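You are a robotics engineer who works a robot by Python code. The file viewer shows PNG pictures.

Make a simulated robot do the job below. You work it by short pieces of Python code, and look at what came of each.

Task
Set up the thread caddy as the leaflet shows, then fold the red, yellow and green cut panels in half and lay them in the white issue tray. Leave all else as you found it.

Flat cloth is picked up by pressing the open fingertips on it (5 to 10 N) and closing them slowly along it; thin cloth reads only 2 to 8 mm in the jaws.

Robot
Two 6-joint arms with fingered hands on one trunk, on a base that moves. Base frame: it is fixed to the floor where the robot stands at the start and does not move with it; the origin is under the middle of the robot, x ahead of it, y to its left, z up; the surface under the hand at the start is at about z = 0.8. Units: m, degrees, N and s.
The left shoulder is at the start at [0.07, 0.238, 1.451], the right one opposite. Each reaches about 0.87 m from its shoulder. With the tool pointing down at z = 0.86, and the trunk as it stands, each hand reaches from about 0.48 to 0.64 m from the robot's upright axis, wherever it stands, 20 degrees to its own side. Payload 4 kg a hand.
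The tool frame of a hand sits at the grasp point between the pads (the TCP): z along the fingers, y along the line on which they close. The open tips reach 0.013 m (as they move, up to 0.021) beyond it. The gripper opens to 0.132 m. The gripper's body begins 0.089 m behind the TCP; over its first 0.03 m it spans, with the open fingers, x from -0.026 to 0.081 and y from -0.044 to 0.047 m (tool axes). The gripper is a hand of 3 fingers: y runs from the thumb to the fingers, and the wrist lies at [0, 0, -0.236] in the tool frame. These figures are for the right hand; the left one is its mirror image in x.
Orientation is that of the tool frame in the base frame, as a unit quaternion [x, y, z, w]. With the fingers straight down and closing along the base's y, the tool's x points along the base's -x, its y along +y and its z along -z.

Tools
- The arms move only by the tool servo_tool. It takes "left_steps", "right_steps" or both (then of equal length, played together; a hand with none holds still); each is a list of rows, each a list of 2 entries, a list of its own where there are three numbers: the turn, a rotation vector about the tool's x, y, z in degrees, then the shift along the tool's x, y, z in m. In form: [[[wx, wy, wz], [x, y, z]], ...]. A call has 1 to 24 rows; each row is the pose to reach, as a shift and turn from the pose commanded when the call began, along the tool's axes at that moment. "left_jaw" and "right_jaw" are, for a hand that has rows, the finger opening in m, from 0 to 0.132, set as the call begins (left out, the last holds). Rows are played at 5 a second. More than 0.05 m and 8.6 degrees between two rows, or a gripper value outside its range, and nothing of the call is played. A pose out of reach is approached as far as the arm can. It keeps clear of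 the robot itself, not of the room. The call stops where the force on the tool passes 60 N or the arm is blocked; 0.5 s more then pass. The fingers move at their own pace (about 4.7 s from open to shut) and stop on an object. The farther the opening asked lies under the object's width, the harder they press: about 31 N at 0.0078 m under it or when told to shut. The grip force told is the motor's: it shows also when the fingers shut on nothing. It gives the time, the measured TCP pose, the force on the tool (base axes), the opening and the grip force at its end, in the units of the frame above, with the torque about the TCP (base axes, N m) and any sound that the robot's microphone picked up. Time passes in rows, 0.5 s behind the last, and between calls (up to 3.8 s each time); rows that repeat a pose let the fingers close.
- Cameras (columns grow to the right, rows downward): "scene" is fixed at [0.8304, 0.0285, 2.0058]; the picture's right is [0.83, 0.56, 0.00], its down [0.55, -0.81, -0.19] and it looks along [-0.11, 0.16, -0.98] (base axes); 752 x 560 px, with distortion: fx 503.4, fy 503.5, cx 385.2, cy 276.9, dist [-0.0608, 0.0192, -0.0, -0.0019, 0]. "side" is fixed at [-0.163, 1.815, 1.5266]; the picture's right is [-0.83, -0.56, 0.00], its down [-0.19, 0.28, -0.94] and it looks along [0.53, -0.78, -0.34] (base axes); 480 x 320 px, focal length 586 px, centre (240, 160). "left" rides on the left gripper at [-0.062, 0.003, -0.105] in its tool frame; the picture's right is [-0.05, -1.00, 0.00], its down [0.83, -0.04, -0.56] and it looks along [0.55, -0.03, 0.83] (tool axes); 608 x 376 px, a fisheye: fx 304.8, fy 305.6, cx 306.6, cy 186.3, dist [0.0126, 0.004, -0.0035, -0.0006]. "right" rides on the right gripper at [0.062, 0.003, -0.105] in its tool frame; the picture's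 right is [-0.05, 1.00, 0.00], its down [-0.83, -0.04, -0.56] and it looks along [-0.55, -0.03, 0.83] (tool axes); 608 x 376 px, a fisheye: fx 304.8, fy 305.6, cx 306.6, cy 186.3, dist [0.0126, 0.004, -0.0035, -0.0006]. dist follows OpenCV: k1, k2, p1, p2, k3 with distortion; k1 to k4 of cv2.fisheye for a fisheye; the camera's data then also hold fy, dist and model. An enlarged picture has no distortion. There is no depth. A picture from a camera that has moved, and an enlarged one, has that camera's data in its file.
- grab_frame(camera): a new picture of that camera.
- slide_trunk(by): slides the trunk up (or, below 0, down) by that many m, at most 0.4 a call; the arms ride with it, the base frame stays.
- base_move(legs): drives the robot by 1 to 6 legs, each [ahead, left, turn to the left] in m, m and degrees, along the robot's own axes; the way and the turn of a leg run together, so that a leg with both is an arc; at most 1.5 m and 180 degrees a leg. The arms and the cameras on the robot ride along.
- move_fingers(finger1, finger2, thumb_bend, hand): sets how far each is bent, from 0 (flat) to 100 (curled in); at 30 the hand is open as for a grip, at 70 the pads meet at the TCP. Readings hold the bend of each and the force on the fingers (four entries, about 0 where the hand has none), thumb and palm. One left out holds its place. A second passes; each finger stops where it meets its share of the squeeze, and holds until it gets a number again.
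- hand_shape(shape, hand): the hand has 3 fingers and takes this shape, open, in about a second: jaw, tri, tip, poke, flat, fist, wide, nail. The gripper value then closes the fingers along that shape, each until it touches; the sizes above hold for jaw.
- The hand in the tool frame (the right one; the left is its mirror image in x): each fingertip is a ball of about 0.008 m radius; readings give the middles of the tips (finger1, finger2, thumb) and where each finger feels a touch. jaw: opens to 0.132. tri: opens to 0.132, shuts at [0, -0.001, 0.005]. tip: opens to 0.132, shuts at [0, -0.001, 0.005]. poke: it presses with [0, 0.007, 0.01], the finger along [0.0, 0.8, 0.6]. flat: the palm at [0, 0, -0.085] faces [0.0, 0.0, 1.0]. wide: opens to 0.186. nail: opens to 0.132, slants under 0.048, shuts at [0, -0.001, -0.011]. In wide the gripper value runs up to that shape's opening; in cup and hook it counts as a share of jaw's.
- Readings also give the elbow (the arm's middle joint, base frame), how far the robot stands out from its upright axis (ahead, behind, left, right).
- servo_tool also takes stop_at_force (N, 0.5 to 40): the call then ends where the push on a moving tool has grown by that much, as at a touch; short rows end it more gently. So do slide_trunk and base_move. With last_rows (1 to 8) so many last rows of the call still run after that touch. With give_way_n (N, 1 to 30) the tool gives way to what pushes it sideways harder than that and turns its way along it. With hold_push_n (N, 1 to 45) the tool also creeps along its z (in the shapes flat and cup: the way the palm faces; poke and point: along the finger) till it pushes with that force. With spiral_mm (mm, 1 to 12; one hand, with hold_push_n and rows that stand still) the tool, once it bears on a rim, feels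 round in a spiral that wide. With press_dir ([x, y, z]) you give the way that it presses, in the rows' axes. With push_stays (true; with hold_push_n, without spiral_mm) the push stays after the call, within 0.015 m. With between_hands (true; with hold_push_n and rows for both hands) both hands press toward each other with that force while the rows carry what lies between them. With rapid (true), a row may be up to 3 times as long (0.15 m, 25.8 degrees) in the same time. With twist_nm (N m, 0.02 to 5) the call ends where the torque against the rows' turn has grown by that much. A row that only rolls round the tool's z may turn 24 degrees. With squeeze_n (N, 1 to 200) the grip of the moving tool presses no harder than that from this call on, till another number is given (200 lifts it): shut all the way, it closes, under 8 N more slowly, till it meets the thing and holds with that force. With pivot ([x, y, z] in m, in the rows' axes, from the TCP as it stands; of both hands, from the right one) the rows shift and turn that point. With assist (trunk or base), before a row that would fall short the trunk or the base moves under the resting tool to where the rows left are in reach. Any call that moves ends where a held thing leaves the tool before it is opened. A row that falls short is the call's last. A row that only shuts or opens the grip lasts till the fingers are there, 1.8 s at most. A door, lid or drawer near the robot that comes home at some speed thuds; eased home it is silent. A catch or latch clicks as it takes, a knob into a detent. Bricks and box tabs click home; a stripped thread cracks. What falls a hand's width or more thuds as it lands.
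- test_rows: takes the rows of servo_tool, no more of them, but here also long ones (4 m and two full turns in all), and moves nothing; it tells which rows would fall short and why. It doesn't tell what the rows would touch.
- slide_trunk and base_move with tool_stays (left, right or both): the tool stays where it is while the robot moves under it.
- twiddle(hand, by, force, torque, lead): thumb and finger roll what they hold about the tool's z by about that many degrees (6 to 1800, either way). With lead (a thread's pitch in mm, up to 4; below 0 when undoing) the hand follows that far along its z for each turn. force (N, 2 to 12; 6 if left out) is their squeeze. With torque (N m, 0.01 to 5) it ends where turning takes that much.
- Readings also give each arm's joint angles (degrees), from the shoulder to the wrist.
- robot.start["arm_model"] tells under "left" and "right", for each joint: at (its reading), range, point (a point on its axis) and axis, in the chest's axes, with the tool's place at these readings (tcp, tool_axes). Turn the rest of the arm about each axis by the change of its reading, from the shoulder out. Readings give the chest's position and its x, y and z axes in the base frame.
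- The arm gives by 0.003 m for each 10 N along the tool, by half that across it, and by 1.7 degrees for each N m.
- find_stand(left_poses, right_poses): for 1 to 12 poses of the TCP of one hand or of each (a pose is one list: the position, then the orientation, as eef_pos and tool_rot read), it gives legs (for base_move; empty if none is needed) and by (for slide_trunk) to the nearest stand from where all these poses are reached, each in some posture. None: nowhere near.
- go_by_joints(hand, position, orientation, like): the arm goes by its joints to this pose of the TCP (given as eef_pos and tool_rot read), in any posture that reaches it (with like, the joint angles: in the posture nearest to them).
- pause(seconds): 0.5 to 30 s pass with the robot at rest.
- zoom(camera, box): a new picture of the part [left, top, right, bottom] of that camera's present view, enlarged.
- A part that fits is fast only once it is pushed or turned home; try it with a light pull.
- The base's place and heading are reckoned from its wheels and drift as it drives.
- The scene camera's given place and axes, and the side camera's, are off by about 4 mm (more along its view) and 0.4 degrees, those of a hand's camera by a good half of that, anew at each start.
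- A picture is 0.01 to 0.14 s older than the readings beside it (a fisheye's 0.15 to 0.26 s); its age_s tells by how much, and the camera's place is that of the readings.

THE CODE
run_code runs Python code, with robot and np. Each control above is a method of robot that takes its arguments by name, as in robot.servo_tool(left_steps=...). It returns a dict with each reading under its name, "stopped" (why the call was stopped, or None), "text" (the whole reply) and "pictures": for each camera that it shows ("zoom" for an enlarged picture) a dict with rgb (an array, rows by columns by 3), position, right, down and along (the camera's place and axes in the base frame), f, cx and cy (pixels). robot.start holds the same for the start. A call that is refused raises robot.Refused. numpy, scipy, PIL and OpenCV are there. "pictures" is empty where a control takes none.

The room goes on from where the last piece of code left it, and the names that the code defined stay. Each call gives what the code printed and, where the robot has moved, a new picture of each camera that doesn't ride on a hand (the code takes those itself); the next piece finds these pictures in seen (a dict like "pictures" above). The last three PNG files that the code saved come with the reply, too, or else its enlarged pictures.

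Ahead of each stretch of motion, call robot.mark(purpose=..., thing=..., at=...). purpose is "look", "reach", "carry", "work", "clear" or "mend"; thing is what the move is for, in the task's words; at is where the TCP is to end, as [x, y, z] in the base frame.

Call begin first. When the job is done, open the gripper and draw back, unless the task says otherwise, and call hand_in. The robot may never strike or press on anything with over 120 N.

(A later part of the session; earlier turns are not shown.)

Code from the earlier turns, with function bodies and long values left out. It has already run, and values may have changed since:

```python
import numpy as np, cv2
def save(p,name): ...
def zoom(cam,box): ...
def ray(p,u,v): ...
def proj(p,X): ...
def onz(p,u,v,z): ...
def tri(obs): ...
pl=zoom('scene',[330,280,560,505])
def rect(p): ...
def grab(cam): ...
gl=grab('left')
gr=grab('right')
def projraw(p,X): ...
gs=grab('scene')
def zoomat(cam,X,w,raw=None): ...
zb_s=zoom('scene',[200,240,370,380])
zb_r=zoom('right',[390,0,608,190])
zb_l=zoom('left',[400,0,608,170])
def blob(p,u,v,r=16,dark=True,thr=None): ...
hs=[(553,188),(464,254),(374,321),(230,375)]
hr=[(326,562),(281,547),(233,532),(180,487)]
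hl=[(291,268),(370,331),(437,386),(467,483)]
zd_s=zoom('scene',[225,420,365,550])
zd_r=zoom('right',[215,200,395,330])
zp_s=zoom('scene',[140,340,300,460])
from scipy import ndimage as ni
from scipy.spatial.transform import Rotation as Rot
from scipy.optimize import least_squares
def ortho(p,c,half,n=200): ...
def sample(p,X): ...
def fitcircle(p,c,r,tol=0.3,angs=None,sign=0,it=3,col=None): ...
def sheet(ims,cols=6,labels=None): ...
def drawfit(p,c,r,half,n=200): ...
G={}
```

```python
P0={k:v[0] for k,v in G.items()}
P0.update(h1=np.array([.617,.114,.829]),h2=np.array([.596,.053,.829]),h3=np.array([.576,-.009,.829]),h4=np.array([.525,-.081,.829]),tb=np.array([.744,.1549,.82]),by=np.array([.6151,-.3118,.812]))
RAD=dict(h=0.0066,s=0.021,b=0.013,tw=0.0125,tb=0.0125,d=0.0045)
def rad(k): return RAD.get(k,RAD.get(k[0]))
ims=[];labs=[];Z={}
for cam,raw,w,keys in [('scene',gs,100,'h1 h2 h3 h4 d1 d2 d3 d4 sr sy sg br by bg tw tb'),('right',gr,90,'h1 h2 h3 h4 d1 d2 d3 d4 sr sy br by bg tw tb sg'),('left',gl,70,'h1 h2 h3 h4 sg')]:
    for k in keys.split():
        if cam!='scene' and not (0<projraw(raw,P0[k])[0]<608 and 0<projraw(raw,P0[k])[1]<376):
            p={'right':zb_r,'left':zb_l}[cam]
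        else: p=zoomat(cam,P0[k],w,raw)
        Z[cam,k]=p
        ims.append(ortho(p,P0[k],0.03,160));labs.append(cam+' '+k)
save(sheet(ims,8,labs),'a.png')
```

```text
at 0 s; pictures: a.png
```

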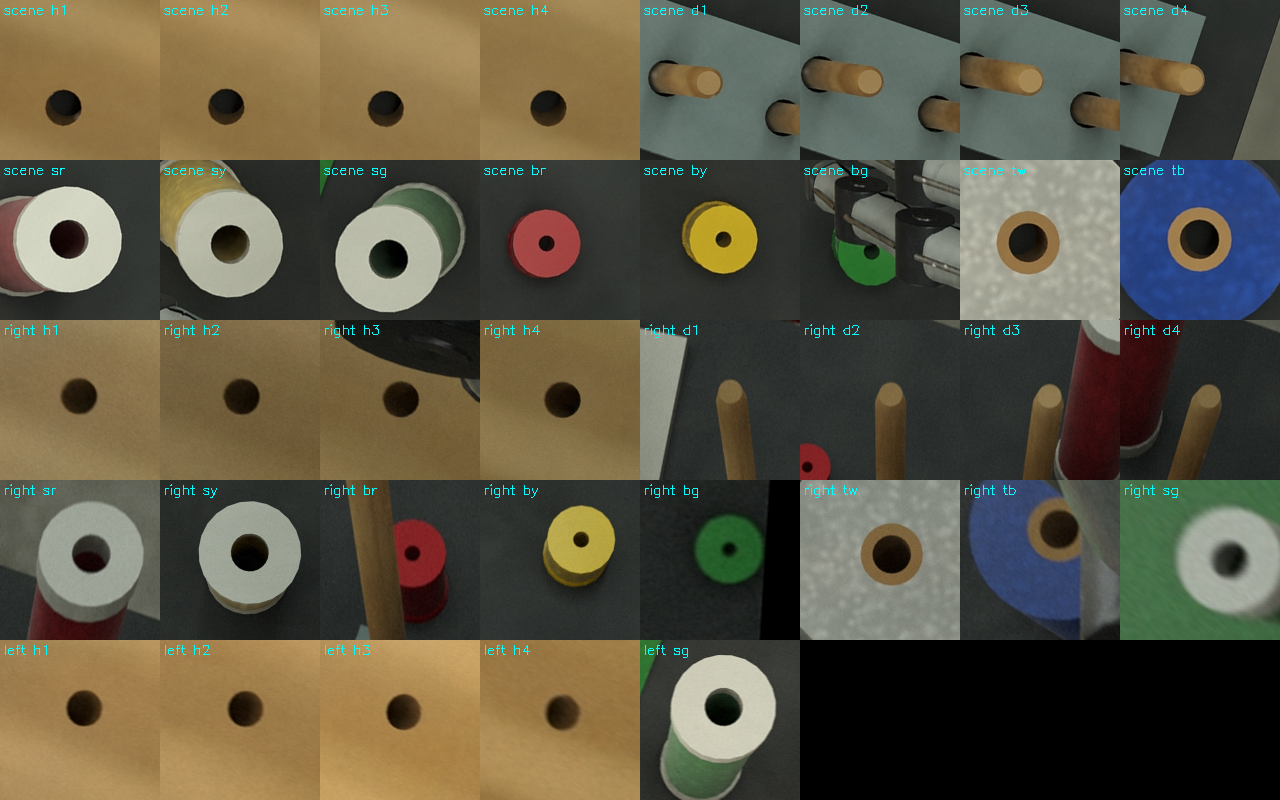

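```python
tile={('scene','h1'):(63,107),('scene','h2'):(226,106),('scene','h3'):(385,108),('scene','h4'):(548,108),('scene','d1'):(708,82),('scene','d2'):(869,81),('scene','d3'):(1029,80),('scene','d4'):(1190,79),
('scene','sr'):(68,239),('scene','sy'):(230,244),('scene','sg'):(388,258),('scene','br'):(546,243),('scene','by'):(723,239),('scene','bg'):(871,251),('scene','tw'):(1028,242),('scene','tb'):(1199,239),
('right','h1'):(79,396),('right','h2'):(241,396),('right','h3'):(400,398),('right','h4'):(562,399),('right','d1'):(730,391),('right','d2'):(890,394),('right','d3'):(1049,396),('right','d4'):(1209,396),
('right','sr'):(90,553),('right','sy'):(249,552),('right','br'):(412,553),('right','by'):(581,539),('right','bg'):(729,549),('right','tw'):(891,554),('right','tb'):(1058,529),('right','sg'):(1229,559),
('left','h1'):(84,708),('left','h2'):(245,708),('left','h3'):(403,712),('left','h4'):(562,712),('left','sg'):(723,707)}
OBS=[]  # cam, position, R(cols right,down,along), dir in cam, key, sigma(rad)
def addobs(cam,p,X,k,sig=None,ep=0):
    R=np.stack([p['right'],p['down'],p['along']],1);U,_,Vt=np.linalg.svd(R);R=U@Vt
    d=R.T@(np.asarray(X)-p['position']);d/=np.linalg.norm(d)
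    OBS.append(dict(cam=cam,pos=np.array(p['position']),R=R,d=d,k=k,sig=sig or (0.0003 if cam in('scene','side') else 0.001),ep=ep))
RAD=dict(h=0.0066,s=0.0072,b=0.003,tw=0.0118,tb=0.0118,d=0.0045)
ims=[];labs=[]
for (cam,k),(u,v) in tile.items():
    p=Z[cam,k];c=P0[k]+np.array([-(v%160-79.5),-(u%160-79.5),0])*0.06/159
    c2,r,e=fitcircle(p,c,rad(k),0.25)
    if k[0]=='d' or (cam,k) in[('right','tb'),('right','sg'),('scene','bg')]: c2=c
    addobs(cam,p,c2,k,sig=0.003 if (cam,k) in[('right','tb'),('right','sg')] else None)
    print(cam,k,c2,round(r*2000,2),round(e*1000,2))
    ims.append(drawfit(p,c2,r,0.015,160));labs.append(cam+' '+k)
for k,o in dict(p1=[(486,100),(398,510),(217,408)],p2=[(396,165),(349,492),(293,454)],p3=[(305,232),(294,472),(359,494)]).items():
    for cam,p,uv in zip(['scene','right','left'],[zb_s,zb_r,zb_l],o): addobs(cam,p,p['position']+ray(p,*uv),k,sig=0.001 if cam=='scene' else 0.004)
save(sheet(ims,8,labs),'a.png')
CAMS=['scene','side','left','right']
def BA(verbose=True,groups=[['h1','h2','h3','h4'],['p1','p2','p3'],['d1','d2','d3','d4'],['sr','sy','sg'],['br','by','bg']]):
    global CAL,PT
    keys=sorted({o['k'] for o in OBS})
    x0=np.r_[np.zeros(24),np.concatenate([P0[k] for k in keys])]
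    def res(x):
        r=[];X={k:x[24+3*i:27+3*i] for i,k in enumerate(keys)}
        dR={c:Rot.from_rotvec(x[6*i:6*i+3]).as_matrix() for i,c in enumerate(CAMS)}
        for o in OBS:
            i=CAMS.index(o['cam']);pos=o['pos']+o['R']@x[6*i+3:6*i+6];R=o['R']@dR[o['cam']]
            d=R.T@(X[o['k']]-pos);d/=np.linalg.norm(d)
            r+=list((d-o['d'])/o['sig'])
        for i,c in enumerate(CAMS):
            s=1 if i<2 else 0.55
            r+=list(x[6*i:6*i+3]/np.radians(0.35*s))+list(x[6*i+3:6*i+6]/(np.array([.004,.004,.007])*s))
        for g in groups:
            g=[k for k in g if k in X]
            if len(g)>1:
                m=np.mean([X[k][2] for k in g]);r+=[(X[k][2]-m)/0.0001 for k in g]
        for k in keys: r+=list((X[k]-P0[k])/0.05)
        for k,(ax,val,s) in PRI.items(): r.append((X[k][ax]-val)/s)
        return np.array(r)
    s=least_squares(res,x0,x_scale=0.001,loss='soft_l1')
    x=s.x;cov=np.linalg.inv(s.jac.T@s.jac);sd=np.sqrt(np.diag(cov))
    CAL={c:x[6*i:6*i+6] for i,c in enumerate(CAMS)};PT={k:x[24+3*i:27+3*i] for i,k in enumerate(keys)}
    if verbose:
        for i,c in enumerate(CAMS): print(c,np.degrees(CAL[c][:3]),CAL[c][3:]*1000,'sd',np.degrees(sd[6*i:6*i+3]),sd[6*i+3:6*i+6]*1000)
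        for i,k in enumerate(keys): print(k,PT[k],np.round(sd[24+3*i:27+3*i]*1000,1))
        r=res(x)[:3*len(OBS)].reshape(-1,3);n=np.linalg.norm(r,axis=1)
        print('rms',np.sqrt((n**2).mean()),[(o['cam'],o['k'],round(a,1)) for o,a in zip(OBS,n) if a>2])
PRI={}
BA()
```

```text
scene h1 [0.6065 0.1202 0.829 ] 13.48 0.03
scene h2 [0.5859 0.0581 0.829 ] 13.51 0.05
scene h3 [ 0.5651 -0.0037  0.829 ] 13.46 0.06
scene h4 [ 0.5143 -0.0767  0.829 ] 13.51 0.03
scene d1 [ 0.7958 -0.2017  0.9106] 8.98 0.02
scene d2 [ 0.7797 -0.2488  0.9114] 8.98 0.04
scene d3 [ 0.7638 -0.2956  0.9121] 8.96 0.04
scene d4 [ 0.7481 -0.3427  0.9122] 9.51 0.11
scene sr [ 0.8761 -0.3403  0.8639] 14.63 0.03
scene sy [ 0.4926 -0.2523  0.8694] 14.64 0.03
scene sg [0.6237 0.2416 0.8651] 14.71 0.03
scene br [ 0.8823 -0.2023  0.8151] 5.94 0.03
scene by [ 0.6153 -0.3131  0.812 ] 5.96 0.04
scene bg [ 0.4011 -0.2378  0.817 ] 5.96 0.05
scene tw [ 0.6654 -0.2204  0.8267] 23.78 0.05
scene tb [0.7442 0.1551 0.82  ] 24.13 0.04
right h1 [0.6184 0.1143 0.829 ] 13.41 0.07
right h2 [0.5973 0.0524 0.829 ] 13.41 0.06
right h3 [ 0.5762 -0.0094  0.829 ] 13.4 0.06
right h4 [ 0.525 -0.082  0.829] 13.49 0.05
right d1 [ 0.7999 -0.21    0.9106] 9.04 0.07
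right d2 [ 0.7824 -0.2567  0.9114] 8.99 0.06
right d3 [ 0.7653 -0.3032  0.9121] 8.95 0.05
right d4 [ 0.7492 -0.3499  0.9122] 8.94 0.06
right sr [ 0.8782 -0.3487  0.8639] 14.33 0.06
right sy [ 0.4971 -0.2596  0.8694] 14.2 0.02
right br [ 0.8861 -0.212   0.8151] 5.67 0.07
right by [ 0.6228 -0.3198  0.812 ] 5.91 0.04
right bg [ 0.4093 -0.2445  0.817 ] 4.99 0.14
right tw [ 0.6686 -0.2293  0.8267] 23.36 0.05
right tb [0.7555 0.1479 0.82  ] 24.11 0.15
right sg [0.6312 0.2261 0.8651] 13.05 0.41
left h1 [0.6214 0.1123 0.829 ] 13.28 0.08
left h2 [0.6001 0.0508 0.829 ] 13.23 0.1
left h3 [ 0.5789 -0.0105  0.829 ] 13.11 0.1
left h4 [ 0.5277 -0.0821  0.829 ] 12.83 0.22
left sg [0.6359 0.2358 0.8651] 14.27 0.03
scene [-0.553   0.2149  0.3099] [1.0317 1.8844 1.6941] sd [0.1807 0.1466 0.1527] [3.0933 3.695  4.7051]
side [ 0.  0. -0.] [0. 0. 0.] sd [0.35 0.35 0.35] [4. 4. 7.]
left [-0.0926  0.18    0.0356] [-0.3704  1.4789  1.7465] sd [0.208  0.1793 0.1731] [1.9476 2.2553 2.3864]
right [ 0.0111 -0.0337  0.0061] [0.1017 0.5876 0.7482] sd [0.1191 0.1213 0.1397] [1.9628 1.9814 2.3809]
bg [ 0.4093 -0.2443  0.811 ] [2.2 2.  3. ]
br [ 0.8919 -0.2118  0.811 ] [2.7 2.2 3. ]
by [ 0.6241 -0.3201  0.811 ] [2.2 2.3 3. ]
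d1 [ 0.8044 -0.2098  0.9078] [2.4 2.  2.7]
d2 [ 0.788  -0.257   0.9078] [2.4 2.1 2.7]
d3 [ 0.7717 -0.3042  0.9078] [2.3 2.3 2.7]
d4 [ 0.7555 -0.3516  0.9078] [2.3 2.4 2.7]
h1 [0.6187 0.1127 0.8297] [2.1 1.7 2.9]
h2 [0.5977 0.0511 0.8297] [2.1 1.6 2.9]
h3 [ 0.5766 -0.0103  0.8297] [2.1 1.6 2.9]
h4 [ 0.5256 -0.0826  0.8297] [2.  1.7 2.9]
p1 [0.5573 0.1326 0.8457] [2.2 1.9 2.9]
p2 [0.5364 0.0717 0.8457] [2.2 1.9 2.9]
p3 [0.5155 0.01   0.8457] [2.2 1.9 2.9]
sg [0.6355 0.2348 0.8602] [2.2 1.9 2.8]
sr [ 0.8845 -0.3502  0.8602] [2.7 2.6 2.8]
sy [ 0.4994 -0.2599  0.8602] [2.1 2.  2.8]
tb [0.756  0.1468 0.8201] [2.4 1.8 3.7]
tw [ 0.6739 -0.2289  0.8199] [2.2 2.  3. ]
rms 0.3736388803391709 []
at 0 s; pictures: a.png
```

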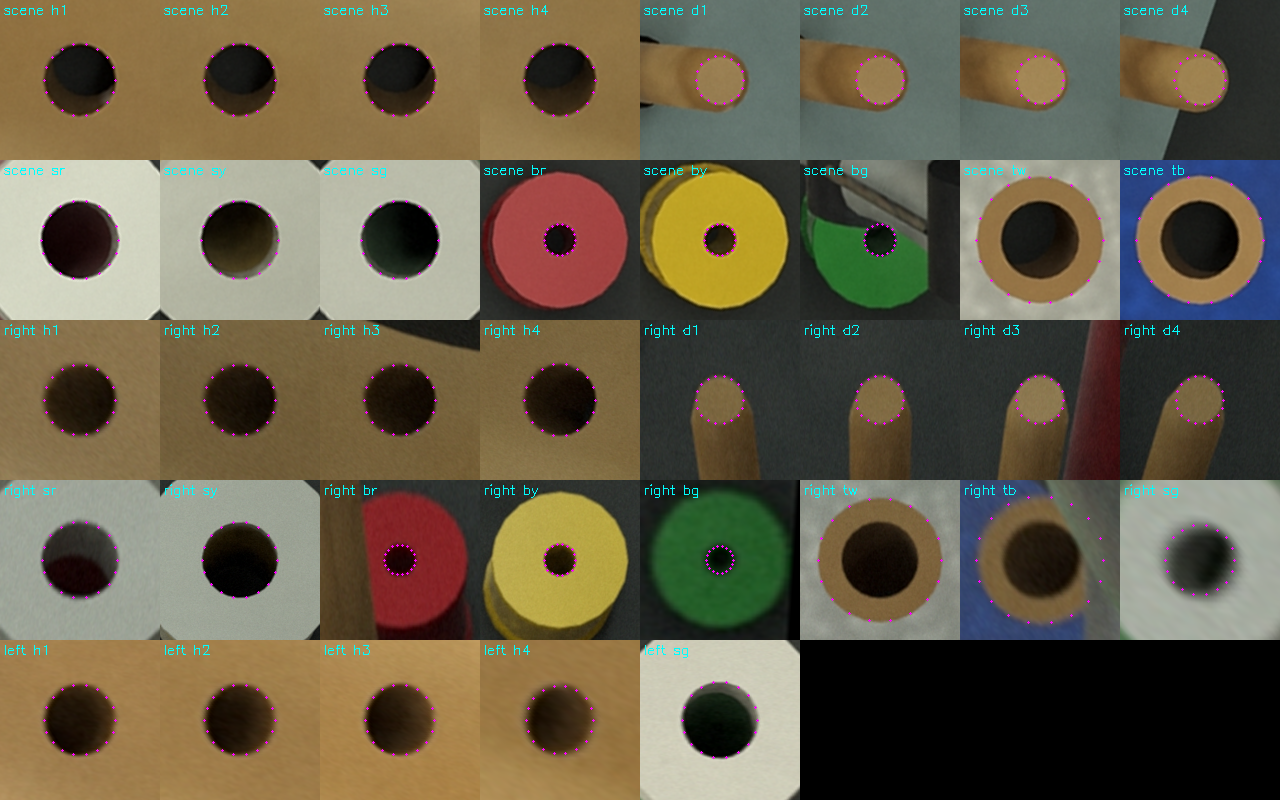

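```python
AM=robot.start['arm_model']
def fk(hand,q,full=False):
    m=AM[hand];R=np.eye(3);t=np.zeros(3);pts=[];axs=[]
    for i in range(7):
        p=np.array(m['point'][i]);a=np.array(m['axis'][i])
        pts.append(R@p+t);axs.append(R@a)
        if i==2: continue
        Ri=Rot.from_rotvec(a/np.linalg.norm(a)*np.radians(q[i]-m['at'][i])).as_matrix()
        t=R@(p-Ri@p)+t;R=R@Ri
    P=R@np.array(m['tcp'])+t;Rt=R@np.array(m['tool_axes']).T
    return (P,Rt,np.array(pts),np.array(axs)) if full else (P,Rt)
IDX=[0,1,3,4,5,6]
def ik(hand,P,R,q0=None,it=60):
    q=np.array(AM[hand]['at'] if q0 is None else q0,float)
    for _ in range(it):
        p,r,pts,axs=fk(hand,q,True)
        e=np.r_[P-p,0.3*Rot.from_matrix(R@r.T).as_rotvec()]
        if np.linalg.norm(e)<1e-5: break
        J=np.array([np.r_[np.cross(axs[i],p-pts[i]),0.3*axs[i]] for i in IDX]).T
        dq=np.linalg.solve(J.T@J+1e-4*np.eye(6),J.T@e)
        dq*=min(1,0.3/np.abs(dq).max())
        q[IDX]+=np.degrees(dq)
        q[3]=max(q[3],2)
    rg=np.array(AM[hand]['range']);mg=np.minimum(q-rg[:,0],rg[:,1]-q)[IDX].min()
    return q,np.linalg.norm(e),mg
def Rdown(yaw=0,tilt=0):
    # yaw about base z; tilt>0: fingers point forward (along yawed +x)
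    return Rot.from_euler('z',yaw,degrees=True).as_matrix()@Rot.from_euler('y',-tilt,degrees=True).as_matrix()@np.diag([-1.,1,-1])
def reach(hand,P,R,stand=(0,0,0),tz=1.45,q0=None):
    Rb=Rot.from_euler('z',stand[2],degrees=True).as_matrix()
    Pc=Rb.T@(np.array(P)-np.array([stand[0]+.002,stand[1],tz]))
    return ik(hand,Pc,Rb.T@R,q0)
for tz in [1.49,1.45,1.35,1.25,1.15]:
    for z in [0.81,0.9,0.98]:
        s=''
        for x in np.arange(0.25,0.8,0.025):
            q,e,m=reach('right',[x,-0.24,z],Rdown(),tz=tz)
            s+='#' if e<1e-3 and m>2 and q[3]>15 else '.'
        print(tz,z,s)
print(np.arange(0.25,0.8,0.025))
for tz in [1.45,1.35]:
  for x in np.arange(0.7,0.2,-0.05):
    s=''
    for y in np.arange(0.4,-0.9,-0.05):
        q,e,m=reach('right',[x,y,0.86],Rdown(),tz=tz)
        s+='#' if e<1e-3 and m>2 and q[3]>15 else '.'
    print(tz,round(x,2),s)
```

```text
1.49 0.81 ############..........
1.49 0.9 ##############........
1.49 0.98 ################......
1.45 0.81 #############.........
1.45 0.9 ###############.......
1.45 0.98 #################.....
1.35 0.81 ################......
1.35 0.9 ##.......########.....
1.35 0.98 ..............####....
1.25 0.81 #.........#######.....
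1.25 0.9 ...............###....
1.25 0.98 .................##...
1.15 0.81 ...............###....
1.15 0.9 .................##...
1.15 0.98 ..................#...
[0.25  0.275 0.3   0.325 0.35  0.375 0.4   0.425 0.45  0.475 0.5   0.525 0.55  0.575 0.6   0.625 0.65  0.675 0.7   0.725 0.75  0.775]
1.45 0.7 ..........................
1.45 0.65 ..........................
1.45 0.6 ..........................
1.45 0.55 .........#########........
1.45 0.5 ..........#########.......
1.45 0.45 ..........###########.....
1.45 0.4 ...........###########....
1.45 0.35 ...........###########....
1.45 0.3 ...........############...
1.45 0.25 ............###########...
1.35 0.7 ..........................
1.35 0.65 ............###...........
1.35 0.6 .........#########........
1.35 0.55 ..........##########......
1.35 0.5 ..........###########.....
1.35 0.45 ...........###########....
1.35 0.4 ...........############...
1.35 0.35 ............############..
1.35 0.3 ............#######.####..
1.35 0.25 ............#####.....##..
at 0 s; pictures: none, as the robot has not moved
```

```python
def corr(p,cam):
    R=np.stack([p['right'],p['down'],p['along']],1);U,_,Vt=np.linalg.svd(R);R=U@Vt
    q=dict(p);q['position']=np.array(p['position'])+R@CAL[cam][3:];R2=R@Rot.from_rotvec(CAL[cam][:3]).as_matrix()
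    q['right'],q['down'],q['along']=R2.T;return q
def bigortho(p,x0,x1,y0,y1,z,res=0.0015,grid=0.1):
    xs=np.arange(x1,x0,-res);ys=np.arange(y1,y0,-res)
    gx,gy=np.meshgrid(xs,ys,indexing='ij')
    uv=projraw(p,np.stack([gx,gy,np.full_like(gx,z)],-1)).astype(np.float32)
    im=cv2.remap(p['rgb'],uv[...,0],uv[...,1],cv2.INTER_CUBIC).copy()
    if grid:
        for x in np.arange(np.ceil(x0/grid)*grid,x1,grid):
            v=int(round((x1-x)/res));cv2.line(im,(0,v),(8,v),(0,255,255));cv2.putText(im,'%.2f'%x,(10,v+4),0,0.4,(0,255,255))
            for y in np.arange(np.ceil(y0/grid)*grid,y1,grid):
                u=int(round((y1-y)/res));cv2.circle(im,(u,v),1,(0,255,255),-1)
        for y in np.arange(np.ceil(y0/grid)*grid,y1,grid):
            u=int(round((y1-y)/res));cv2.putText(im,'%.2f'%y,(u-14,12),0,0.4,(0,255,255))
    return im
save(bigortho(corr(gs,'scene'),-0.1,1.5,-0.7,1.25,0.8),'a.png')
save(bigortho(corr(gs,'scene'),-0.7,0.7,-0.8,0.9,0.22),'b.png')
save(cv2.resize(zoom('side',[180,120,480,320])['rgb'],None,fx=2,fy=2),'c.png')
```

```text
at 0 s; pictures: a.png, b.png, c.png
```

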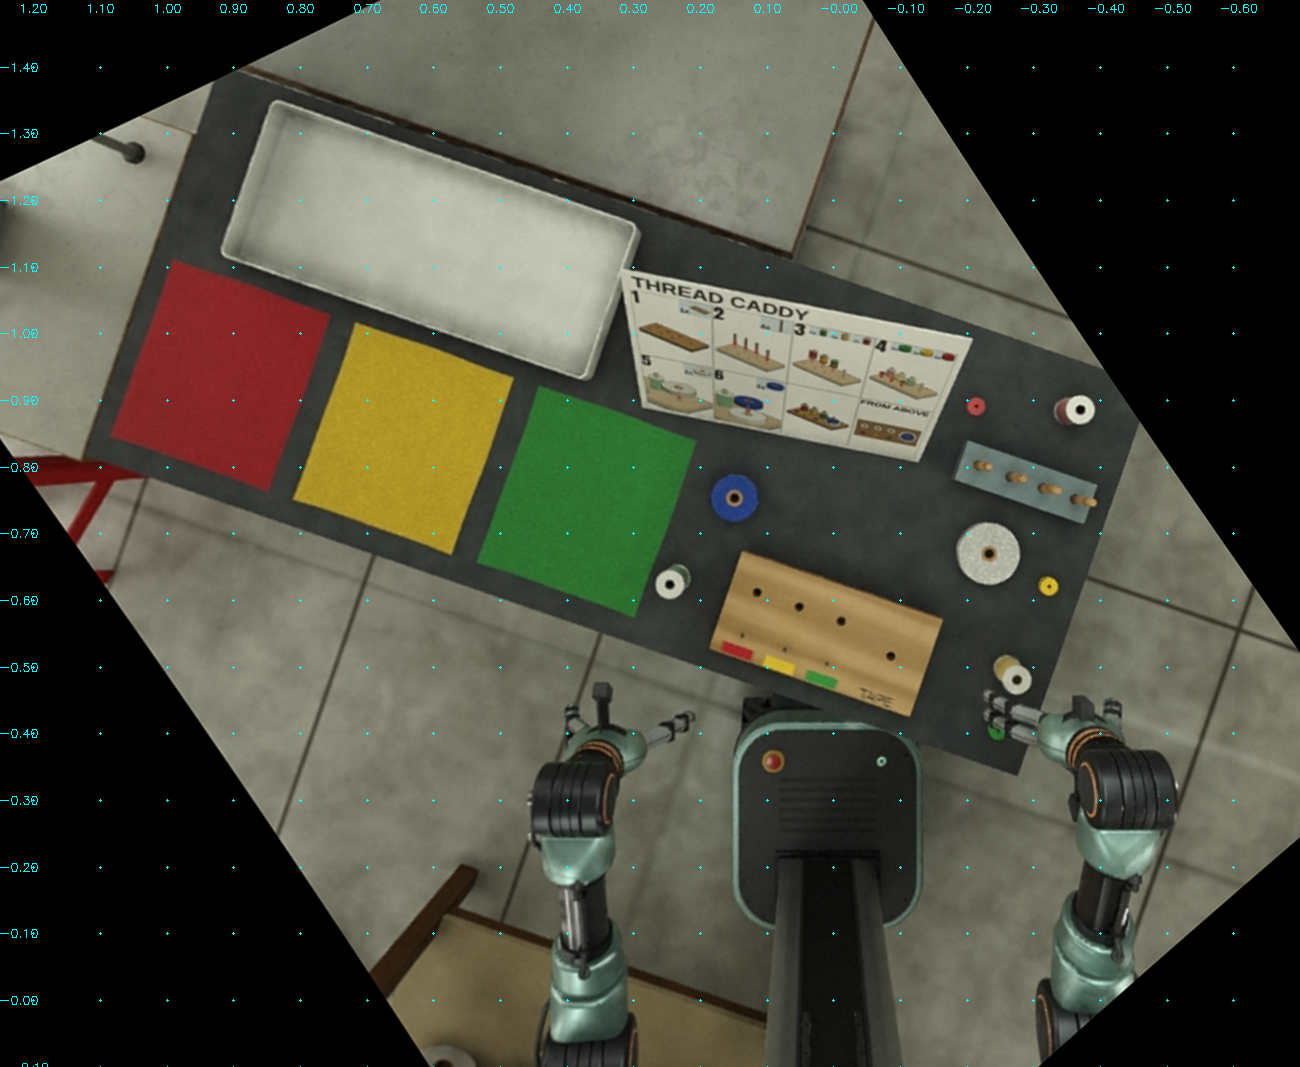

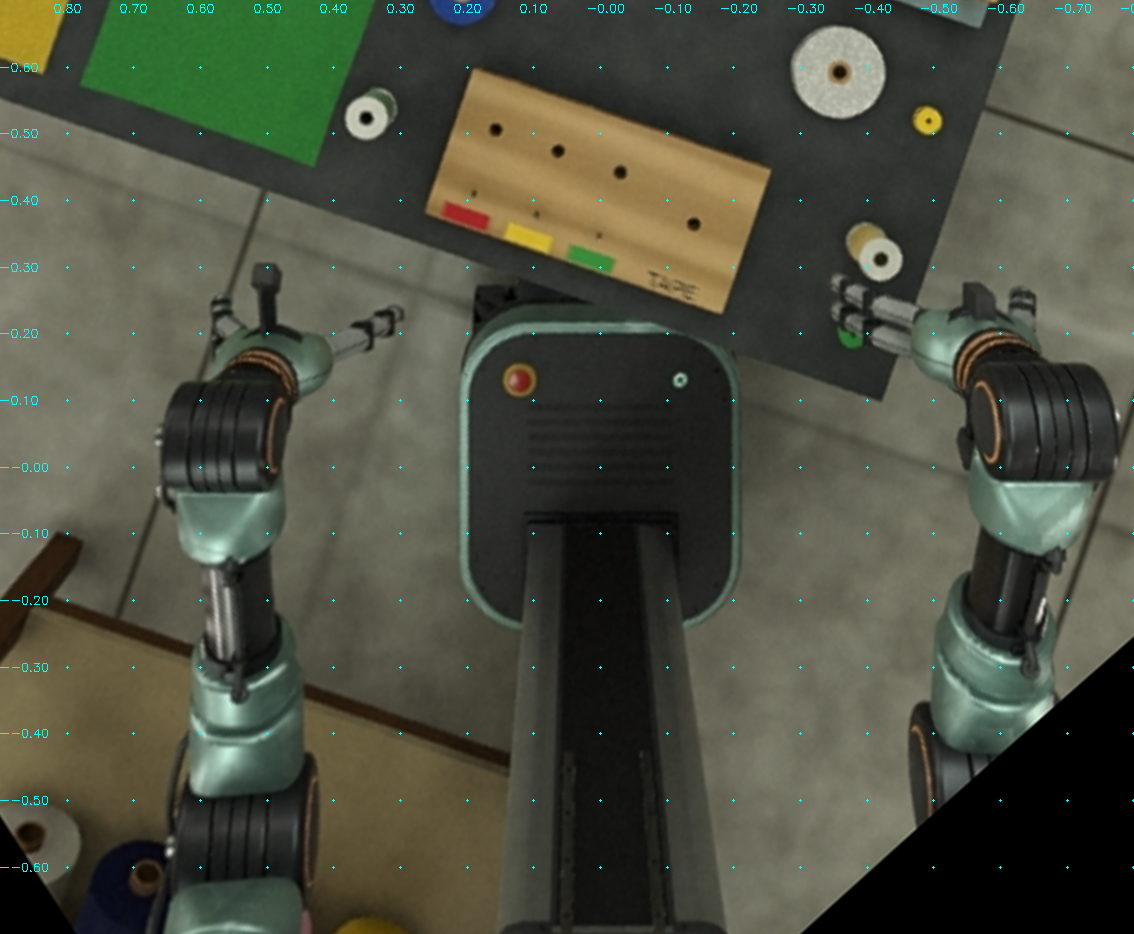

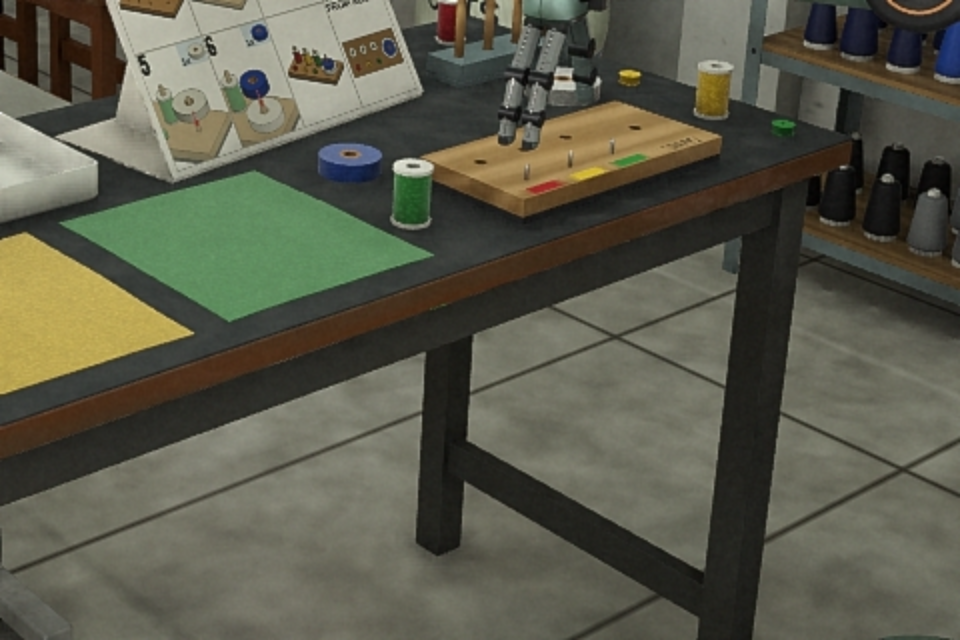

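```python
TC=np.array([0.338,-0.277]);TH=np.radians(-18.8)
U=np.array([np.cos(TH),np.sin(TH),0]);V=np.array([-np.sin(TH),np.cos(TH),0])
def uv(P): d=np.r_[np.asarray(P)[:2]-TC,0];return np.array([d@U,d@V])
def W(u,v,z): return np.r_[TC,0]+u*U+v*V+np.array([0,0,z])
for k in PT: print(k,uv(PT[k]))
# analytic reach for wrist point (right arm), tool down
def qan(Wp,zt=np.array([0,0,-1.])):
    # numeric lookups are slow: closed form with nominal geometry
    d=Wp-np.array([0.0664,-0.2377,0.0006])
    return d
L1=np.linalg.norm(np.array(AM['right']['point'][3])-AM['right']['point'][1]);L2=np.linalg.norm(np.array(AM['right']['point'][5])-AM['right']['point'][3]);print(L1,L2)
xs=np.arange(-0.1,0.75,0.02);ys=np.arange(-0.85,0.06,0.02);zs=np.arange(-0.68,-0.28,0.04)
import time;t=time.time()
def closed(P):
    w=P+np.array([0,0,0.236])-np.array([0.0664,-0.2377,0.0006]);D=np.linalg.norm(w,axis=-1)
    ce=(D**2-L1**2-L2**2)/(2*L1*L2);e=np.arccos(np.clip(ce,-1,1));lp=L1+L2*ce;lq=L2*np.sin(e)
    sr=-w[...,1]/lp;r=np.arcsin(np.clip(sr,-1,1))
    pit=np.arctan2(w[...,0],-w[...,2])-np.arctan2(lq,lp*np.cos(r))
    up=np.stack([np.sin(pit)*np.cos(r),-np.sin(r),-np.cos(pit)*np.cos(r)],-1)
    fa=(w-L1*up)/L2;wr=np.degrees(np.arccos(-fa[...,2]))
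    m=np.minimum.reduce([np.degrees(r)+23,np.degrees(pit)+66,144-np.degrees(e),np.where(np.abs(ce)<1,np.degrees(e)-12,-100*(np.abs(ce)-1)-12),115-wr,np.where(np.abs(sr)<0.95,90,-10)])
    return m,np.degrees(np.stack([pit,r,e,wr],-1))
print(closed(np.array([0.512,-0.2582,-0.4198])))
TG={'d':(0.895,0.935),'h':(0.85,0.975),'s':(0.85,0.97),'b':(0.81,0.93),'p':(0.84,0.93),'t':(0.812,0.93)}
best=[]
tzs=np.arange(1.25,1.491,0.02)
keys=list(PT)
for hd in np.arange(-30,75,5):
  Rb=Rot.from_euler('z',hd,degrees=True).as_matrix()
  for su in np.arange(-0.35,0.06,0.02):
    for sv in np.arange(-0.4,0.9,0.02):
        S=W(su,sv,0)
        col=[uv(S+Rb@np.array([x,y,0])) for x in(-0.07,-0.24) for y in(-0.12,0.12)]
        if max(c[0] for c in col)>-0.05: continue
        leg=np.array([Rb.T@(W(u,v,0)-S) for u in np.arange(0.04,0.6,0.05) for v in(0.04,0.095)])
        if ((np.abs(leg[:,0])<0.29)&(np.abs(leg[:,1])<0.26)).any(): continue
        Pp=np.array([[[np.r_[(Rb.T@(PT[k]-S))[:2],z-tz] for z in TG[k[0]]] for tz in tzs] for k in keys]) if False else None
        xy=np.array([(Rb.T@(PT[k]-S))[:2] for k in keys]);zz=np.array([TG[k[0]] for k in keys])
        Pp=np.zeros((len(keys),len(tzs),2,3));Pp[...,:2]=xy[:,None,None];Pp[...,2]=zz[:,None,:]-tzs[None,:,None]
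        m=closed(Pp)[0].min(2).max(1)
        best.append(((m>2).sum(),np.sort(m)[0],hd,round(su,2),round(sv,2),[k for k,a in zip(keys,m) if a<=2]))
best.sort(key=lambda b:(-b[0],-b[1]))
for b in best[:25]: print(b)
print(time.time()-t)
```

```text
bg [0.057  0.0539]
br [0.5034 0.2402]
by [0.2847 0.0514]
d1 [0.4198 0.2139]
d2 [0.4195 0.1639]
d3 [0.4193 0.114 ]
d4 [0.4193 0.0639]
h1 [0.1401 0.4594]
h2 [0.1401 0.3943]
h3 [0.1399 0.3293]
h4 [0.1149 0.2444]
p1 [0.0756 0.4585]
p2 [0.0755 0.394 ]
p3 [0.0755 0.3289]
sg [0.1167 0.5803]
sr [0.5409 0.1068]
sy [0.1473 0.0682]
tb [0.2591 0.5359]
tw [0.3025 0.1538]
0.32192399724158494 0.31680939064364866
(np.float64(6.199500233940057), array([  26.9564,    3.2027,   81.8322, 6233.8094]))
code11:21: RuntimeWarning: invalid value encountered in arccos
  fa=(w-L1*up)/L2;wr=np.degrees(np.arccos(-fa[...,2]))
(np.int64(19), np.float64(12.810068567957082), np.int64(50), np.float64(-0.27), np.float64(0.06), [])
(np.int64(19), np.float64(11.918961028572042), np.int64(45), np.float64(-0.29), np.float64(0.1), [])
(np.int64(19), np.float64(11.585226673916337), np.int64(45), np.float64(-0.27), np.float64(0.1), [])
(np.int64(19), np.float64(11.36879644767437), np.int64(45), np.float64(-0.29), np.float64(0.08), [])
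(np.int64(19), np.float64(11.126423301344058), np.int64(50), np.float64(-0.29), np.float64(0.06), [])
(np.int64(19), np.float64(11.015364288979118), np.int64(50), np.float64(-0.27), np.float64(0.04), [])
(np.int64(19), np.float64(10.893523431932092), np.int64(45), np.float64(-0.27), np.float64(0.08), [])
(np.int64(19), np.float64(9.713064303753326), np.int64(40), np.float64(-0.29), np.float64(0.14), [])
(np.int64(19), np.float64(9.119021651612353), np.int64(45), np.float64(-0.25), np.float64(0.1), [])
(np.int64(19), np.float64(8.78076397930144), np.int64(40), np.float64(-0.29), np.float64(0.12), [])
(np.int64(19), np.float64(8.676724828842147), np.int64(45), np.float64(-0.27), np.float64(0.06), [])
(np.int64(19), np.float64(8.133198938663831), np.int64(50), np.float64(-0.25), np.float64(0.08), [])
(np.int64(19), np.float64(8.05578555100875), np.int64(40), np.float64(-0.29), np.float64(0.1), [])
(np.int64(19), np.float64(7.540844403843348), np.int64(55), np.float64(-0.27), np.float64(0.02), [])
(np.int64(19), np.float64(7.435050206326343), np.int64(40), np.float64(-0.27), np.float64(0.14), [])
(np.int64(19), np.float64(7.104080309370531), np.int64(50), np.float64(-0.27), np.float64(0.08), [])
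(np.int64(19), np.float64(6.866893334450598), np.int64(40), np.float64(-0.27), np.float64(0.12), [])
(np.int64(19), np.float64(6.495141777195265), np.int64(45), np.float64(-0.25), np.float64(0.12), [])
(np.int64(19), np.float64(6.111299707396718), np.int64(40), np.float64(-0.27), np.float64(0.1), [])
(np.int64(19), np.float64(6.024428787002133), np.int64(35), np.float64(-0.29), np.float64(0.18), [])
(np.int64(19), np.float64(5.819364688849198), np.int64(45), np.float64(-0.27), np.float64(0.12), [])
(np.int64(19), np.float64(5.722612383584007), np.int64(50), np.float64(-0.29), np.float64(0.08), [])
(np.int64(19), np.float64(5.403324906275898), np.int64(40), np.float64(-0.25), np.float64(0.14), [])
(np.int64(19), np.float64(5.248596893542075), np.int64(35), np.float64(-0.29), np.float64(0.16), [])
(np.int64(19), np.float64(4.867891332545), np.int64(45), np.float64(-0.29), np.float64(0.12), [])
7.946635723114014
at 0 s; pictures: none, as the robot has not moved
```

```python
def closed(P):
    w=P+np.array([0,0,0.236])-np.array([0.0664,-0.2377,0.0006]);D=np.linalg.norm(w,axis=-1)
    ce=(D**2-L1**2-L2**2)/(2*L1*L2);e=np.arccos(np.clip(ce,-1,1));lp=L1+L2*ce;lq=L2*np.sin(e)
    sr=-w[...,1]/lp;r=np.arcsin(np.clip(sr,-1,1))
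    pit=np.arctan2(w[...,0],-w[...,2])-np.arctan2(lq,lp*np.cos(r))
    up=np.stack([np.sin(pit)*np.cos(r),-np.sin(r),-np.cos(pit)*np.cos(r)],-1)
    fa=(w-L1*up)/L2;wr=np.degrees(np.arccos(np.clip(-fa[...,2],-1,1)))+5.4
    m=np.minimum.reduce([np.degrees(r)+23,np.degrees(pit)+60,133-np.degrees(e),np.where(np.abs(ce)<1,np.degrees(e)-12,-100*(np.abs(ce)-1)-12),115-wr,np.where(np.abs(sr)<0.95,90,-10)])
    return m
TG={'d':(0.878,0.93),'h':(0.85,0.94),'s':(0.85,0.93),'b':(0.81,0.93),'p':(0.84,0.93),'t':(0.812,0.9)}
best=[]
for hd in np.arange(20,75,5):
  Rb=Rot.from_euler('z',hd,degrees=True).as_matrix()
  for su in np.arange(-0.35,-0.1,0.01):
    for sv in np.arange(-0.2,0.4,0.01):
        S=W(su,sv,0)
        leg=np.array([Rb.T@(W(u,v,0)-S) for u in (0.04,0.09) for v in(0.04,0.095)])
        if ((np.abs(leg[:,0])<0.28)&(np.abs(leg[:,1])<0.25)).any(): continue
        xy=np.array([(Rb.T@(PT[k]-S))[:2] for k in keys]);zz=np.array([TG[k[0]] for k in keys])
        Pp=np.zeros((len(keys),len(tzs),2,3));Pp[...,:2]=xy[:,None,None];Pp[...,2]=zz[:,None,:]-tzs[None,:,None]
        M=closed(Pp).min(2);m=M.max(1)
        sel=[i for i,k in enumerate(keys) if k[0] in 'dh']
        md=M[sel].min(0)
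        best.append((round(min(m.min(),md.max()),1),round(M.min(0).max(),1),int(hd),round(su,2),round(sv,2),round(tzs[md.argmax()],2),keys[m.argmin()]))
best.sort(key=lambda b:-b[0])
for b in best[:12]: print(*b)
best.sort(key=lambda b:-b[1])
for b in best[:5]: print(*b)
def chk(hd,su,sv,yaws=(-18.8,),tzl=(1.49,1.45,1.41,1.37,1.33)):
    S=W(su,sv,0);print('stand',S,hd)
    for k in keys:
        s=k+' '
        for tz in tzl:
            for z in TG[k[0]]:
                q,e,m=reach('right',[*PT[k][:2],z],Rdown(yaws[0]),(S[0],S[1],hd),tz)
                s+=' %5.0f'%(min(m,q[3]-20) if e<1e-3 else -99)
            s+=' |'
        q,e,m=reach('right',[*PT[k][:2],0.87],Rdown(yaws[0]),(S[0],S[1],hd),1.41)
        print(s,np.round(q))
chk(45,-0.27,0.09)
```

```text
11.4 -17.7 50 -0.25 0.04 1.49 bg
11.0 -17.7 50 -0.27 0.04 1.47 tb
10.7 -16.6 55 -0.27 0.02 1.47 bg
10.7 -17.4 55 -0.25 0.01 1.47 tb
10.4 -17.1 55 -0.26 0.02 1.49 bg
10.3 -17.0 45 -0.28 0.07 1.47 br
10.3 -15.5 50 -0.28 0.05 1.49 tb
10.3 -16.5 50 -0.27 0.05 1.49 bg
10.2 -16.6 55 -0.25 0.02 1.49 bg
10.1 -16.1 45 -0.27 0.07 1.49 tb
10.1 -14.6 45 -0.27 0.08 1.49 bg
10.1 -16.9 50 -0.26 0.04 1.49 tb
5.4 -10.0 45 -0.25 0.1 1.49 bg
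4.8 -10.0 45 -0.24 0.1 1.49 bg
3.8 -10.0 40 -0.24 0.13 1.49 p1
3.7 -10.0 40 -0.24 0.12 1.49 p1
-0.0 -10.0 35 -0.24 0.15 1.49 p1
stand [ 0.1114 -0.1048  0.    ] 45
bg     21     8 |    16     4 |    12    -2 |     8   -99 |     4   -99 | [-60.  32.   0. 132.  16. -69.  -4.]
br    -99   -99 |   -99     8 |   -99    23 |   -99    25 |     8    20 | [ 46.  38.   0.  11.  27. -66. -67.]
by     39    13 |    32   -99 |    25   -99 |    13   -99 |   -99   -99 | [-58.  81.   0. 104.  64. -37.  -5.]
d1     27    37 |    39    33 |    34    29 |    30    27 |    27    25 | [  7.  43.   0.  66.  44. -80. -42.]
d2     34    41 |    42    39 |    39    38 |    38    40 |    39    37 | [ -3.  50.   0.  71.  53. -75. -41.]
d3     37    47 |    48    48 |    47    39 |    42   -99 |   -99   -99 | [-15.  58.   0.  74.  63. -68. -41.]
d4     39    44 |    46    33 |    37   -99 |   -99   -99 |   -99   -99 | [-27.  66.   0.  76.  74. -58. -42.]
h1     19    19 |    19    16 |    19     9 |    18     3 |    11    -4 | [ 18.  -5.   0.  75.  -4. -94. -25.]
h2     22    20 |    22    12 |    21     5 |    14    -2 |     7    -9 | [  7.  -1.   0.  90.  -1. -97. -26.]
h3     26    18 |    27    11 |    20     4 |    13    -3 |     6   -11 | [ -3.   5.   0. 102.   5. -98. -25.]
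h4     30    21 |    29    14 |    23     7 |    16    -0 |     9    -8 | [-19.  10.   0. 116.  10. -96. -22.]
p1     13    10 |    12     9 |    11     8 |     9     4 |     8    -2 | [ 13. -13.   0.  81. -13. -94. -24.]
p2     15    12 |    14    11 |    13     8 |    11     1 |    10    -6 | [  2. -11.   0.  95. -11. -97. -27.]
p3     18    16 |    17    13 |    16     6 |    15    -1 |     8    -8 | [ -9.  -8.   0. 107.  -8. -98. -28.]
sg    -99   -99 |   -99    12 |   -99    12 |    12    11 |    12    10 | [ 47. -10.   0.  28.  -7. -75. -17.]
sr    -99   -99 |   -99     0 |   -99    19 |     0    28 |    19    30 | [ 42.  48.   0.   4.  38. -64. -83.]
sy     24    13 |    19     3 |    13   -99 |     3   -99 |   -99   -99 | [-57.  60.   0. 124.  34. -57.   9.]
tb    -99   -99 |   -99   -99 |   -99    10 |   -99    23 |     5    18 | [ 59.   3.   0.   5.   2. -64. -30.]
tw     48    45 |    48    43 |    45    37 |    43    22 |    39   -99 | [-25.  54.   0.  99.  52. -71. -19.]
at 0 s; pictures: none, as the robot has not moved
```

```python
pz=zoom('side',[180,120,480,320])
print('back leg foot',[uv(onz(pz,u/2,v/2,0)) for u,v in[(416,546),(438,555),(461,544)]])
for u,v in [(742,235),(780,225),(806,195),(706,600),(755,630)]:
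    d=ray(pz,u/2,v/2);o=pz['position']
    for uu in (0.04,0.09):
        t=(uu-uv(o)[0])/(d@U);X=o+t*d;print((u,v),uu,uv(X),round(X[2],3))
print('corner',uv(onz(pz,851/2,140/2,0.8)))
TG={'d':(0.88,0.945),'h':(0.88,0.975),'s':(0.85,0.95),'b':(0.81,0.9),'p':(0.84,0.93),'t':(0.812,0.9)}
chk(45,-0.285,0.07,(71.2,));chk(40,-0.29,0.11,(71.2,))
```

```text
back leg foot [array([0.581 , 0.0893]), array([0.5436, 0.0803]), array([0.5444, 0.032 ])]
(742, 235) 0.04 [0.04   0.1351] 0.696
(742, 235) 0.09 [0.09   0.0643] 0.661
(780, 225) 0.04 [0.04   0.0645] 0.691
(780, 225) 0.09 [ 0.09   -0.0093] 0.655
(806, 195) 0.04 [0.04   0.0201] 0.717
(806, 195) 0.09 [ 0.09   -0.0556] 0.683
(706, 600) 0.04 [0.04   0.1291] 0.211
(706, 600) 0.09 [0.09  0.058] 0.155
(755, 630) 0.04 [0.04  0.019] 0.122
(755, 630) 0.09 [ 0.09   -0.0567] 0.062
corner [-0.0097  0.0208]
stand [ 0.0908 -0.1189  0.    ] 45
bg     24    15 |    20    11 |    16     7 |    12     0 |     9   -99 | [-55.  33.   0. 130.  19. -72. -94.]
br    -99   -99 |   -99   -99 |   -99   -99 |   -99    10 |   -99    21 | [  51.   36.    0.    6.   24.  -65. -158.]
by     42    29 |    38    18 |    31   -99 |    21   -99 |   -99   -99 | [-55.  82.   0. 102.  66. -39. -97.]
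d1     17    35 |    31    30 |    33    26 |    28    22 |    24    19 | [  14.   40.    0.   59.   40.  -80. -136.]
d2     26    37 |    34    35 |    37    33 |    34    32 |    32    33 | [   4.   47.    0.   65.   48.  -77. -135.]
d3     28    37 |    34    42 |    39    45 |    43   -99 |    45   -99 | [  -6.   54.    0.   69.   58.  -72. -134.]
d4     26    37 |    33    40 |    39   -99 |    35   -99 |   -99   -99 | [ -18.   61.    0.   71.   68.  -64. -135.]
h1     20    19 |    20    12 |    19     5 |    15    -1 |     8    -7 | [  23.   -4.    0.   68.   -3.  -91. -115.]
h2     23    14 |    23     7 |    17     1 |    10    -6 |     3   -13 | [  11.   -0.    0.   84.   -0.  -96. -116.]
h3     27    13 |    22     5 |    15    -2 |     8    -9 |     1   -16 | [   1.    5.    0.   97.    5.  -98. -116.]
h4     30    14 |    23     7 |    16    -0 |    10    -7 |     2   -14 | [ -15.   11.    0.  112.   10.  -97. -112.]
p1     14    12 |    13    11 |    12    10 |    11     5 |    10    -1 | [  18.  -12.    0.   75.  -11.  -93. -113.]
p2     16    14 |    15    13 |    14     8 |    13     1 |    10    -5 | [   6.  -10.    0.   90.  -10.  -97. -116.]
p3     19    17 |    18    13 |    18     6 |    15    -1 |     8    -9 | [  -4.   -6.    0.  102.   -6.  -98. -118.]
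sg    -99   -99 |   -99     4 |   -99    13 |   -99    12 |    13    12 | [  49.   -9.    0.   24.   -6.  -73. -107.]
sr    -99   -99 |   -99   -99 |   -99    11 |   -99    17 |     2    20 | [  30.   47.    0.   23.   43.  -72. -165.]
sy     28    15 |    23   -99 |    18   -99 |    10   -99 |   -99   -99 | [-51.  57.   0. 122.  37. -61. -86.]
tb    -99   -99 |   -99   -99 |   -99   -99 |   -99     0 |   -99    16 | [  50.    4.    0.   24.    2.  -74. -120.]
tw     41    42 |    46    40 |    43    40 |    40    39 |    40   -99 | [ -18.   50.    0.   94.   49.  -75. -113.]
stand [ 0.0989 -0.0794  0.    ] 40
bg     24    14 |    19    10 |    15     5 |    11    -9 |     6   -99 | [-58.  38.   0. 130.  21. -68. -96.]
br    -99   -99 |   -99   -99 |   -99   -99 |   -99     7 |   -99    20 | [  54.   33.    0.    3.   21.  -64. -161.]
by     36    32 |    40    23 |    34   -99 |    26   -99 |   -99   -99 | [ -48.   75.    0.  101.   65.  -46. -107.]
d1     15    31 |    29    29 |    32    24 |    27    20 |    22    16 | [  17.   38.    0.   58.   36.  -81. -140.]
d2     23    32 |    29    32 |    33    29 |    31    27 |    28    26 | [   8.   44.    0.   63.   45.  -79. -140.]
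d3     22    32 |    28    37 |    34    38 |    38    41 |    39   -99 | [  -1.   51.    0.   67.   53.  -75. -140.]
d4     20    31 |    27    36 |    33    38 |    38   -99 |   -99   -99 | [ -11.   57.    0.   68.   63.  -68. -141.]
h1     17    16 |    17    11 |    16     4 |    14    -2 |     7    -8 | [  20.   -7.    0.   72.   -6.  -93. -119.]
h2     21    14 |    20     7 |    17     0 |    10    -7 |     3   -14 | [   9.   -3.    0.   87.   -3.  -97. -121.]
h3     25    12 |    22     5 |    15    -2 |     8   -10 |     0   -17 | [  -1.    3.    0.   99.    3.  -98. -121.]
h4     30    14 |    24     7 |    17    -0 |     9    -8 |     2   -15 | [ -16.   10.    0.  113.    9.  -97. -117.]
p1     12     9 |    10     7 |     9     6 |     8     4 |     6    -1 | [  14.  -15.    0.   79.  -15.  -93. -118.]
p2     14    11 |    13     9 |    11     8 |    10     2 |     8    -5 | [   3.  -13.    0.   93.  -13.  -96. -122.]
p3     17    15 |    16    14 |    15     6 |    14    -1 |     8    -8 | [  -7.   -8.    0.  105.   -9.  -98. -123.]
sg    -99    -6 |   -99    10 |   -99     9 |    10     8 |     9     7 | [  54.  -12.    0.   14.   -8.  -68. -108.]
sr    -99   -99 |   -99   -99 |   -99     2 |   -99    11 |   -99    14 | [  34.   44.    0.   22.   39.  -72. -168.]
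sy     28    14 |    23   -99 |    18   -99 |     8   -99 |   -99   -99 | [-52.  60.   0. 121.  38. -60. -90.]
tb    -99   -99 |   -99   -99 |   -99   -99 |   -99    13 |   -99    21 | [  50.    1.    0.   24.    1.  -74. -122.]
tw     36    41 |    41    38 |    41    37 |    39    40 |    37    32 | [ -15.   48.    0.   94.   47.  -77. -118.]
at 0 s; pictures: 081_zoom.png
```

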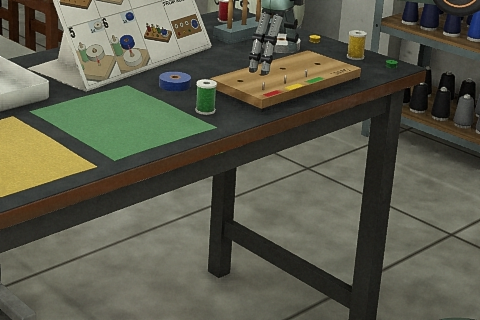

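```python
LAST=robot.start
def show(r,hand='right'):
    global LAST;LAST=r
    print('t',r['clock'],'stop',r['stopped'],'pos',r[hand+'_eef_pos'],'F',r[hand+'_wrist_force'],'open',r[hand+'_opening'],'grip',r[hand+'_gripper_force'],'q',r[hand+'_joint angles'],'chest',r['chest position'])
    for l in r['text'].split('\n'):
        if ':' not in l or any(w in l for w in('sound','short','mean','felt','heard')): print('   >',l)
def legto(cur,tgt):
    d=np.array(tgt[:2])-cur[:2];dth=np.radians(tgt[2]-cur[2]);a=np.radians(cur[2])+dth/2
    v=np.array([[np.cos(a),np.sin(a)],[-np.sin(a),np.cos(a)]])@d/np.sinc(dth/2/np.pi)
    return [float(v[0]),float(v[1]),float(np.degrees(dth))]
S=W(-0.275,0.09,0);leg=legto(np.array([0.0018,0.0013,0]),[S[0],S[1],45]);print(S,leg)
robot.mark(purpose='reach',thing='dowel',at=[0.653,0.08,1.028])
r=robot.base_move(legs=[leg]);show(r);print(r['text'])
```

```text
[ 0.1067 -0.1032  0.    ] [0.058399470572429564, -0.1402362894557211, 45.0]
t 2.6 stop None pos [0.6545, 0.0703, 1.0281] F [0.0, 0.1, -0.2] open 0.1319 grip 0.1 q [21.3, 3.4, 0.0, 92.9, 3.5, -114.2, -89.8] chest [0.1067, -0.1023, 1.4504]
clock: 2.6
left_eef_pos: [0.2603, 0.4219, 0.9594]
left_tool_rot: [-0.376, 0.927, 0.0, 0.0]
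left_wrist_force: [0.1, 0.2, -0.1]
left_wrist_torque: [-0.04, 0.02, 0.01]
left_opening: 0.1319
left_gripper_force: 0.0
left_shape: jaw
left_bend: [30.0, 30.0, 30.0]
left_finger forces: [0.0, 0.0, 0.0, 0.0, 0.1, 0.0]
left_fingertips: [[-0.0116, 0.0741, 0.0052], [0.012, 0.0738, 0.0052], [-0.0001, -0.0755, 0.0045]]
left_joint angles: [11.6, 5.4, 0.0, 93.4, 5.5, -104.9, 90.3]
left_elbow: [0.036, 0.202, 1.144]
right_eef_pos: [0.6545, 0.0703, 1.0281]
right_tool_rot: [-0.376, 0.927, 0.0, -0.001]
right_wrist_force: [0.0, 0.1, -0.2]
right_wrist_torque: [-0.02, 0.0, 0.0]
right_opening: 0.1319
right_gripper_force: 0.1
right_shape: jaw
right_bend: [30.0, 30.0, 30.0]
right_finger forces: [0.0, 0.0, 0.0, 0.1, 0.0, 0.0]
right_fingertips: [[0.0124, 0.0745, 0.0046], [-0.012, 0.074, 0.0056], [-0.0014, -0.0749, 0.0039]]
right_joint angles: [21.3, 3.4, 0.0, 92.9, 3.5, -114.2, -89.8]
right_elbow: [0.438, -0.14, 1.164]
trunk travel left (down, up): [-0.896, 0.044]
robot x, y, heading: [0.1047, -0.1091, 44.1]
stands out: [0.56, 0.25, 0.35, 0.34]
chest position: [0.1067, -0.1023, 1.4504]
chest axes: [[0.7171, 0.6969, -0.0018], [-0.6969, 0.7171, -0.0005], [0.0009, 0.0016, 1.0]]
at 3 s; pictures: scene, side
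```

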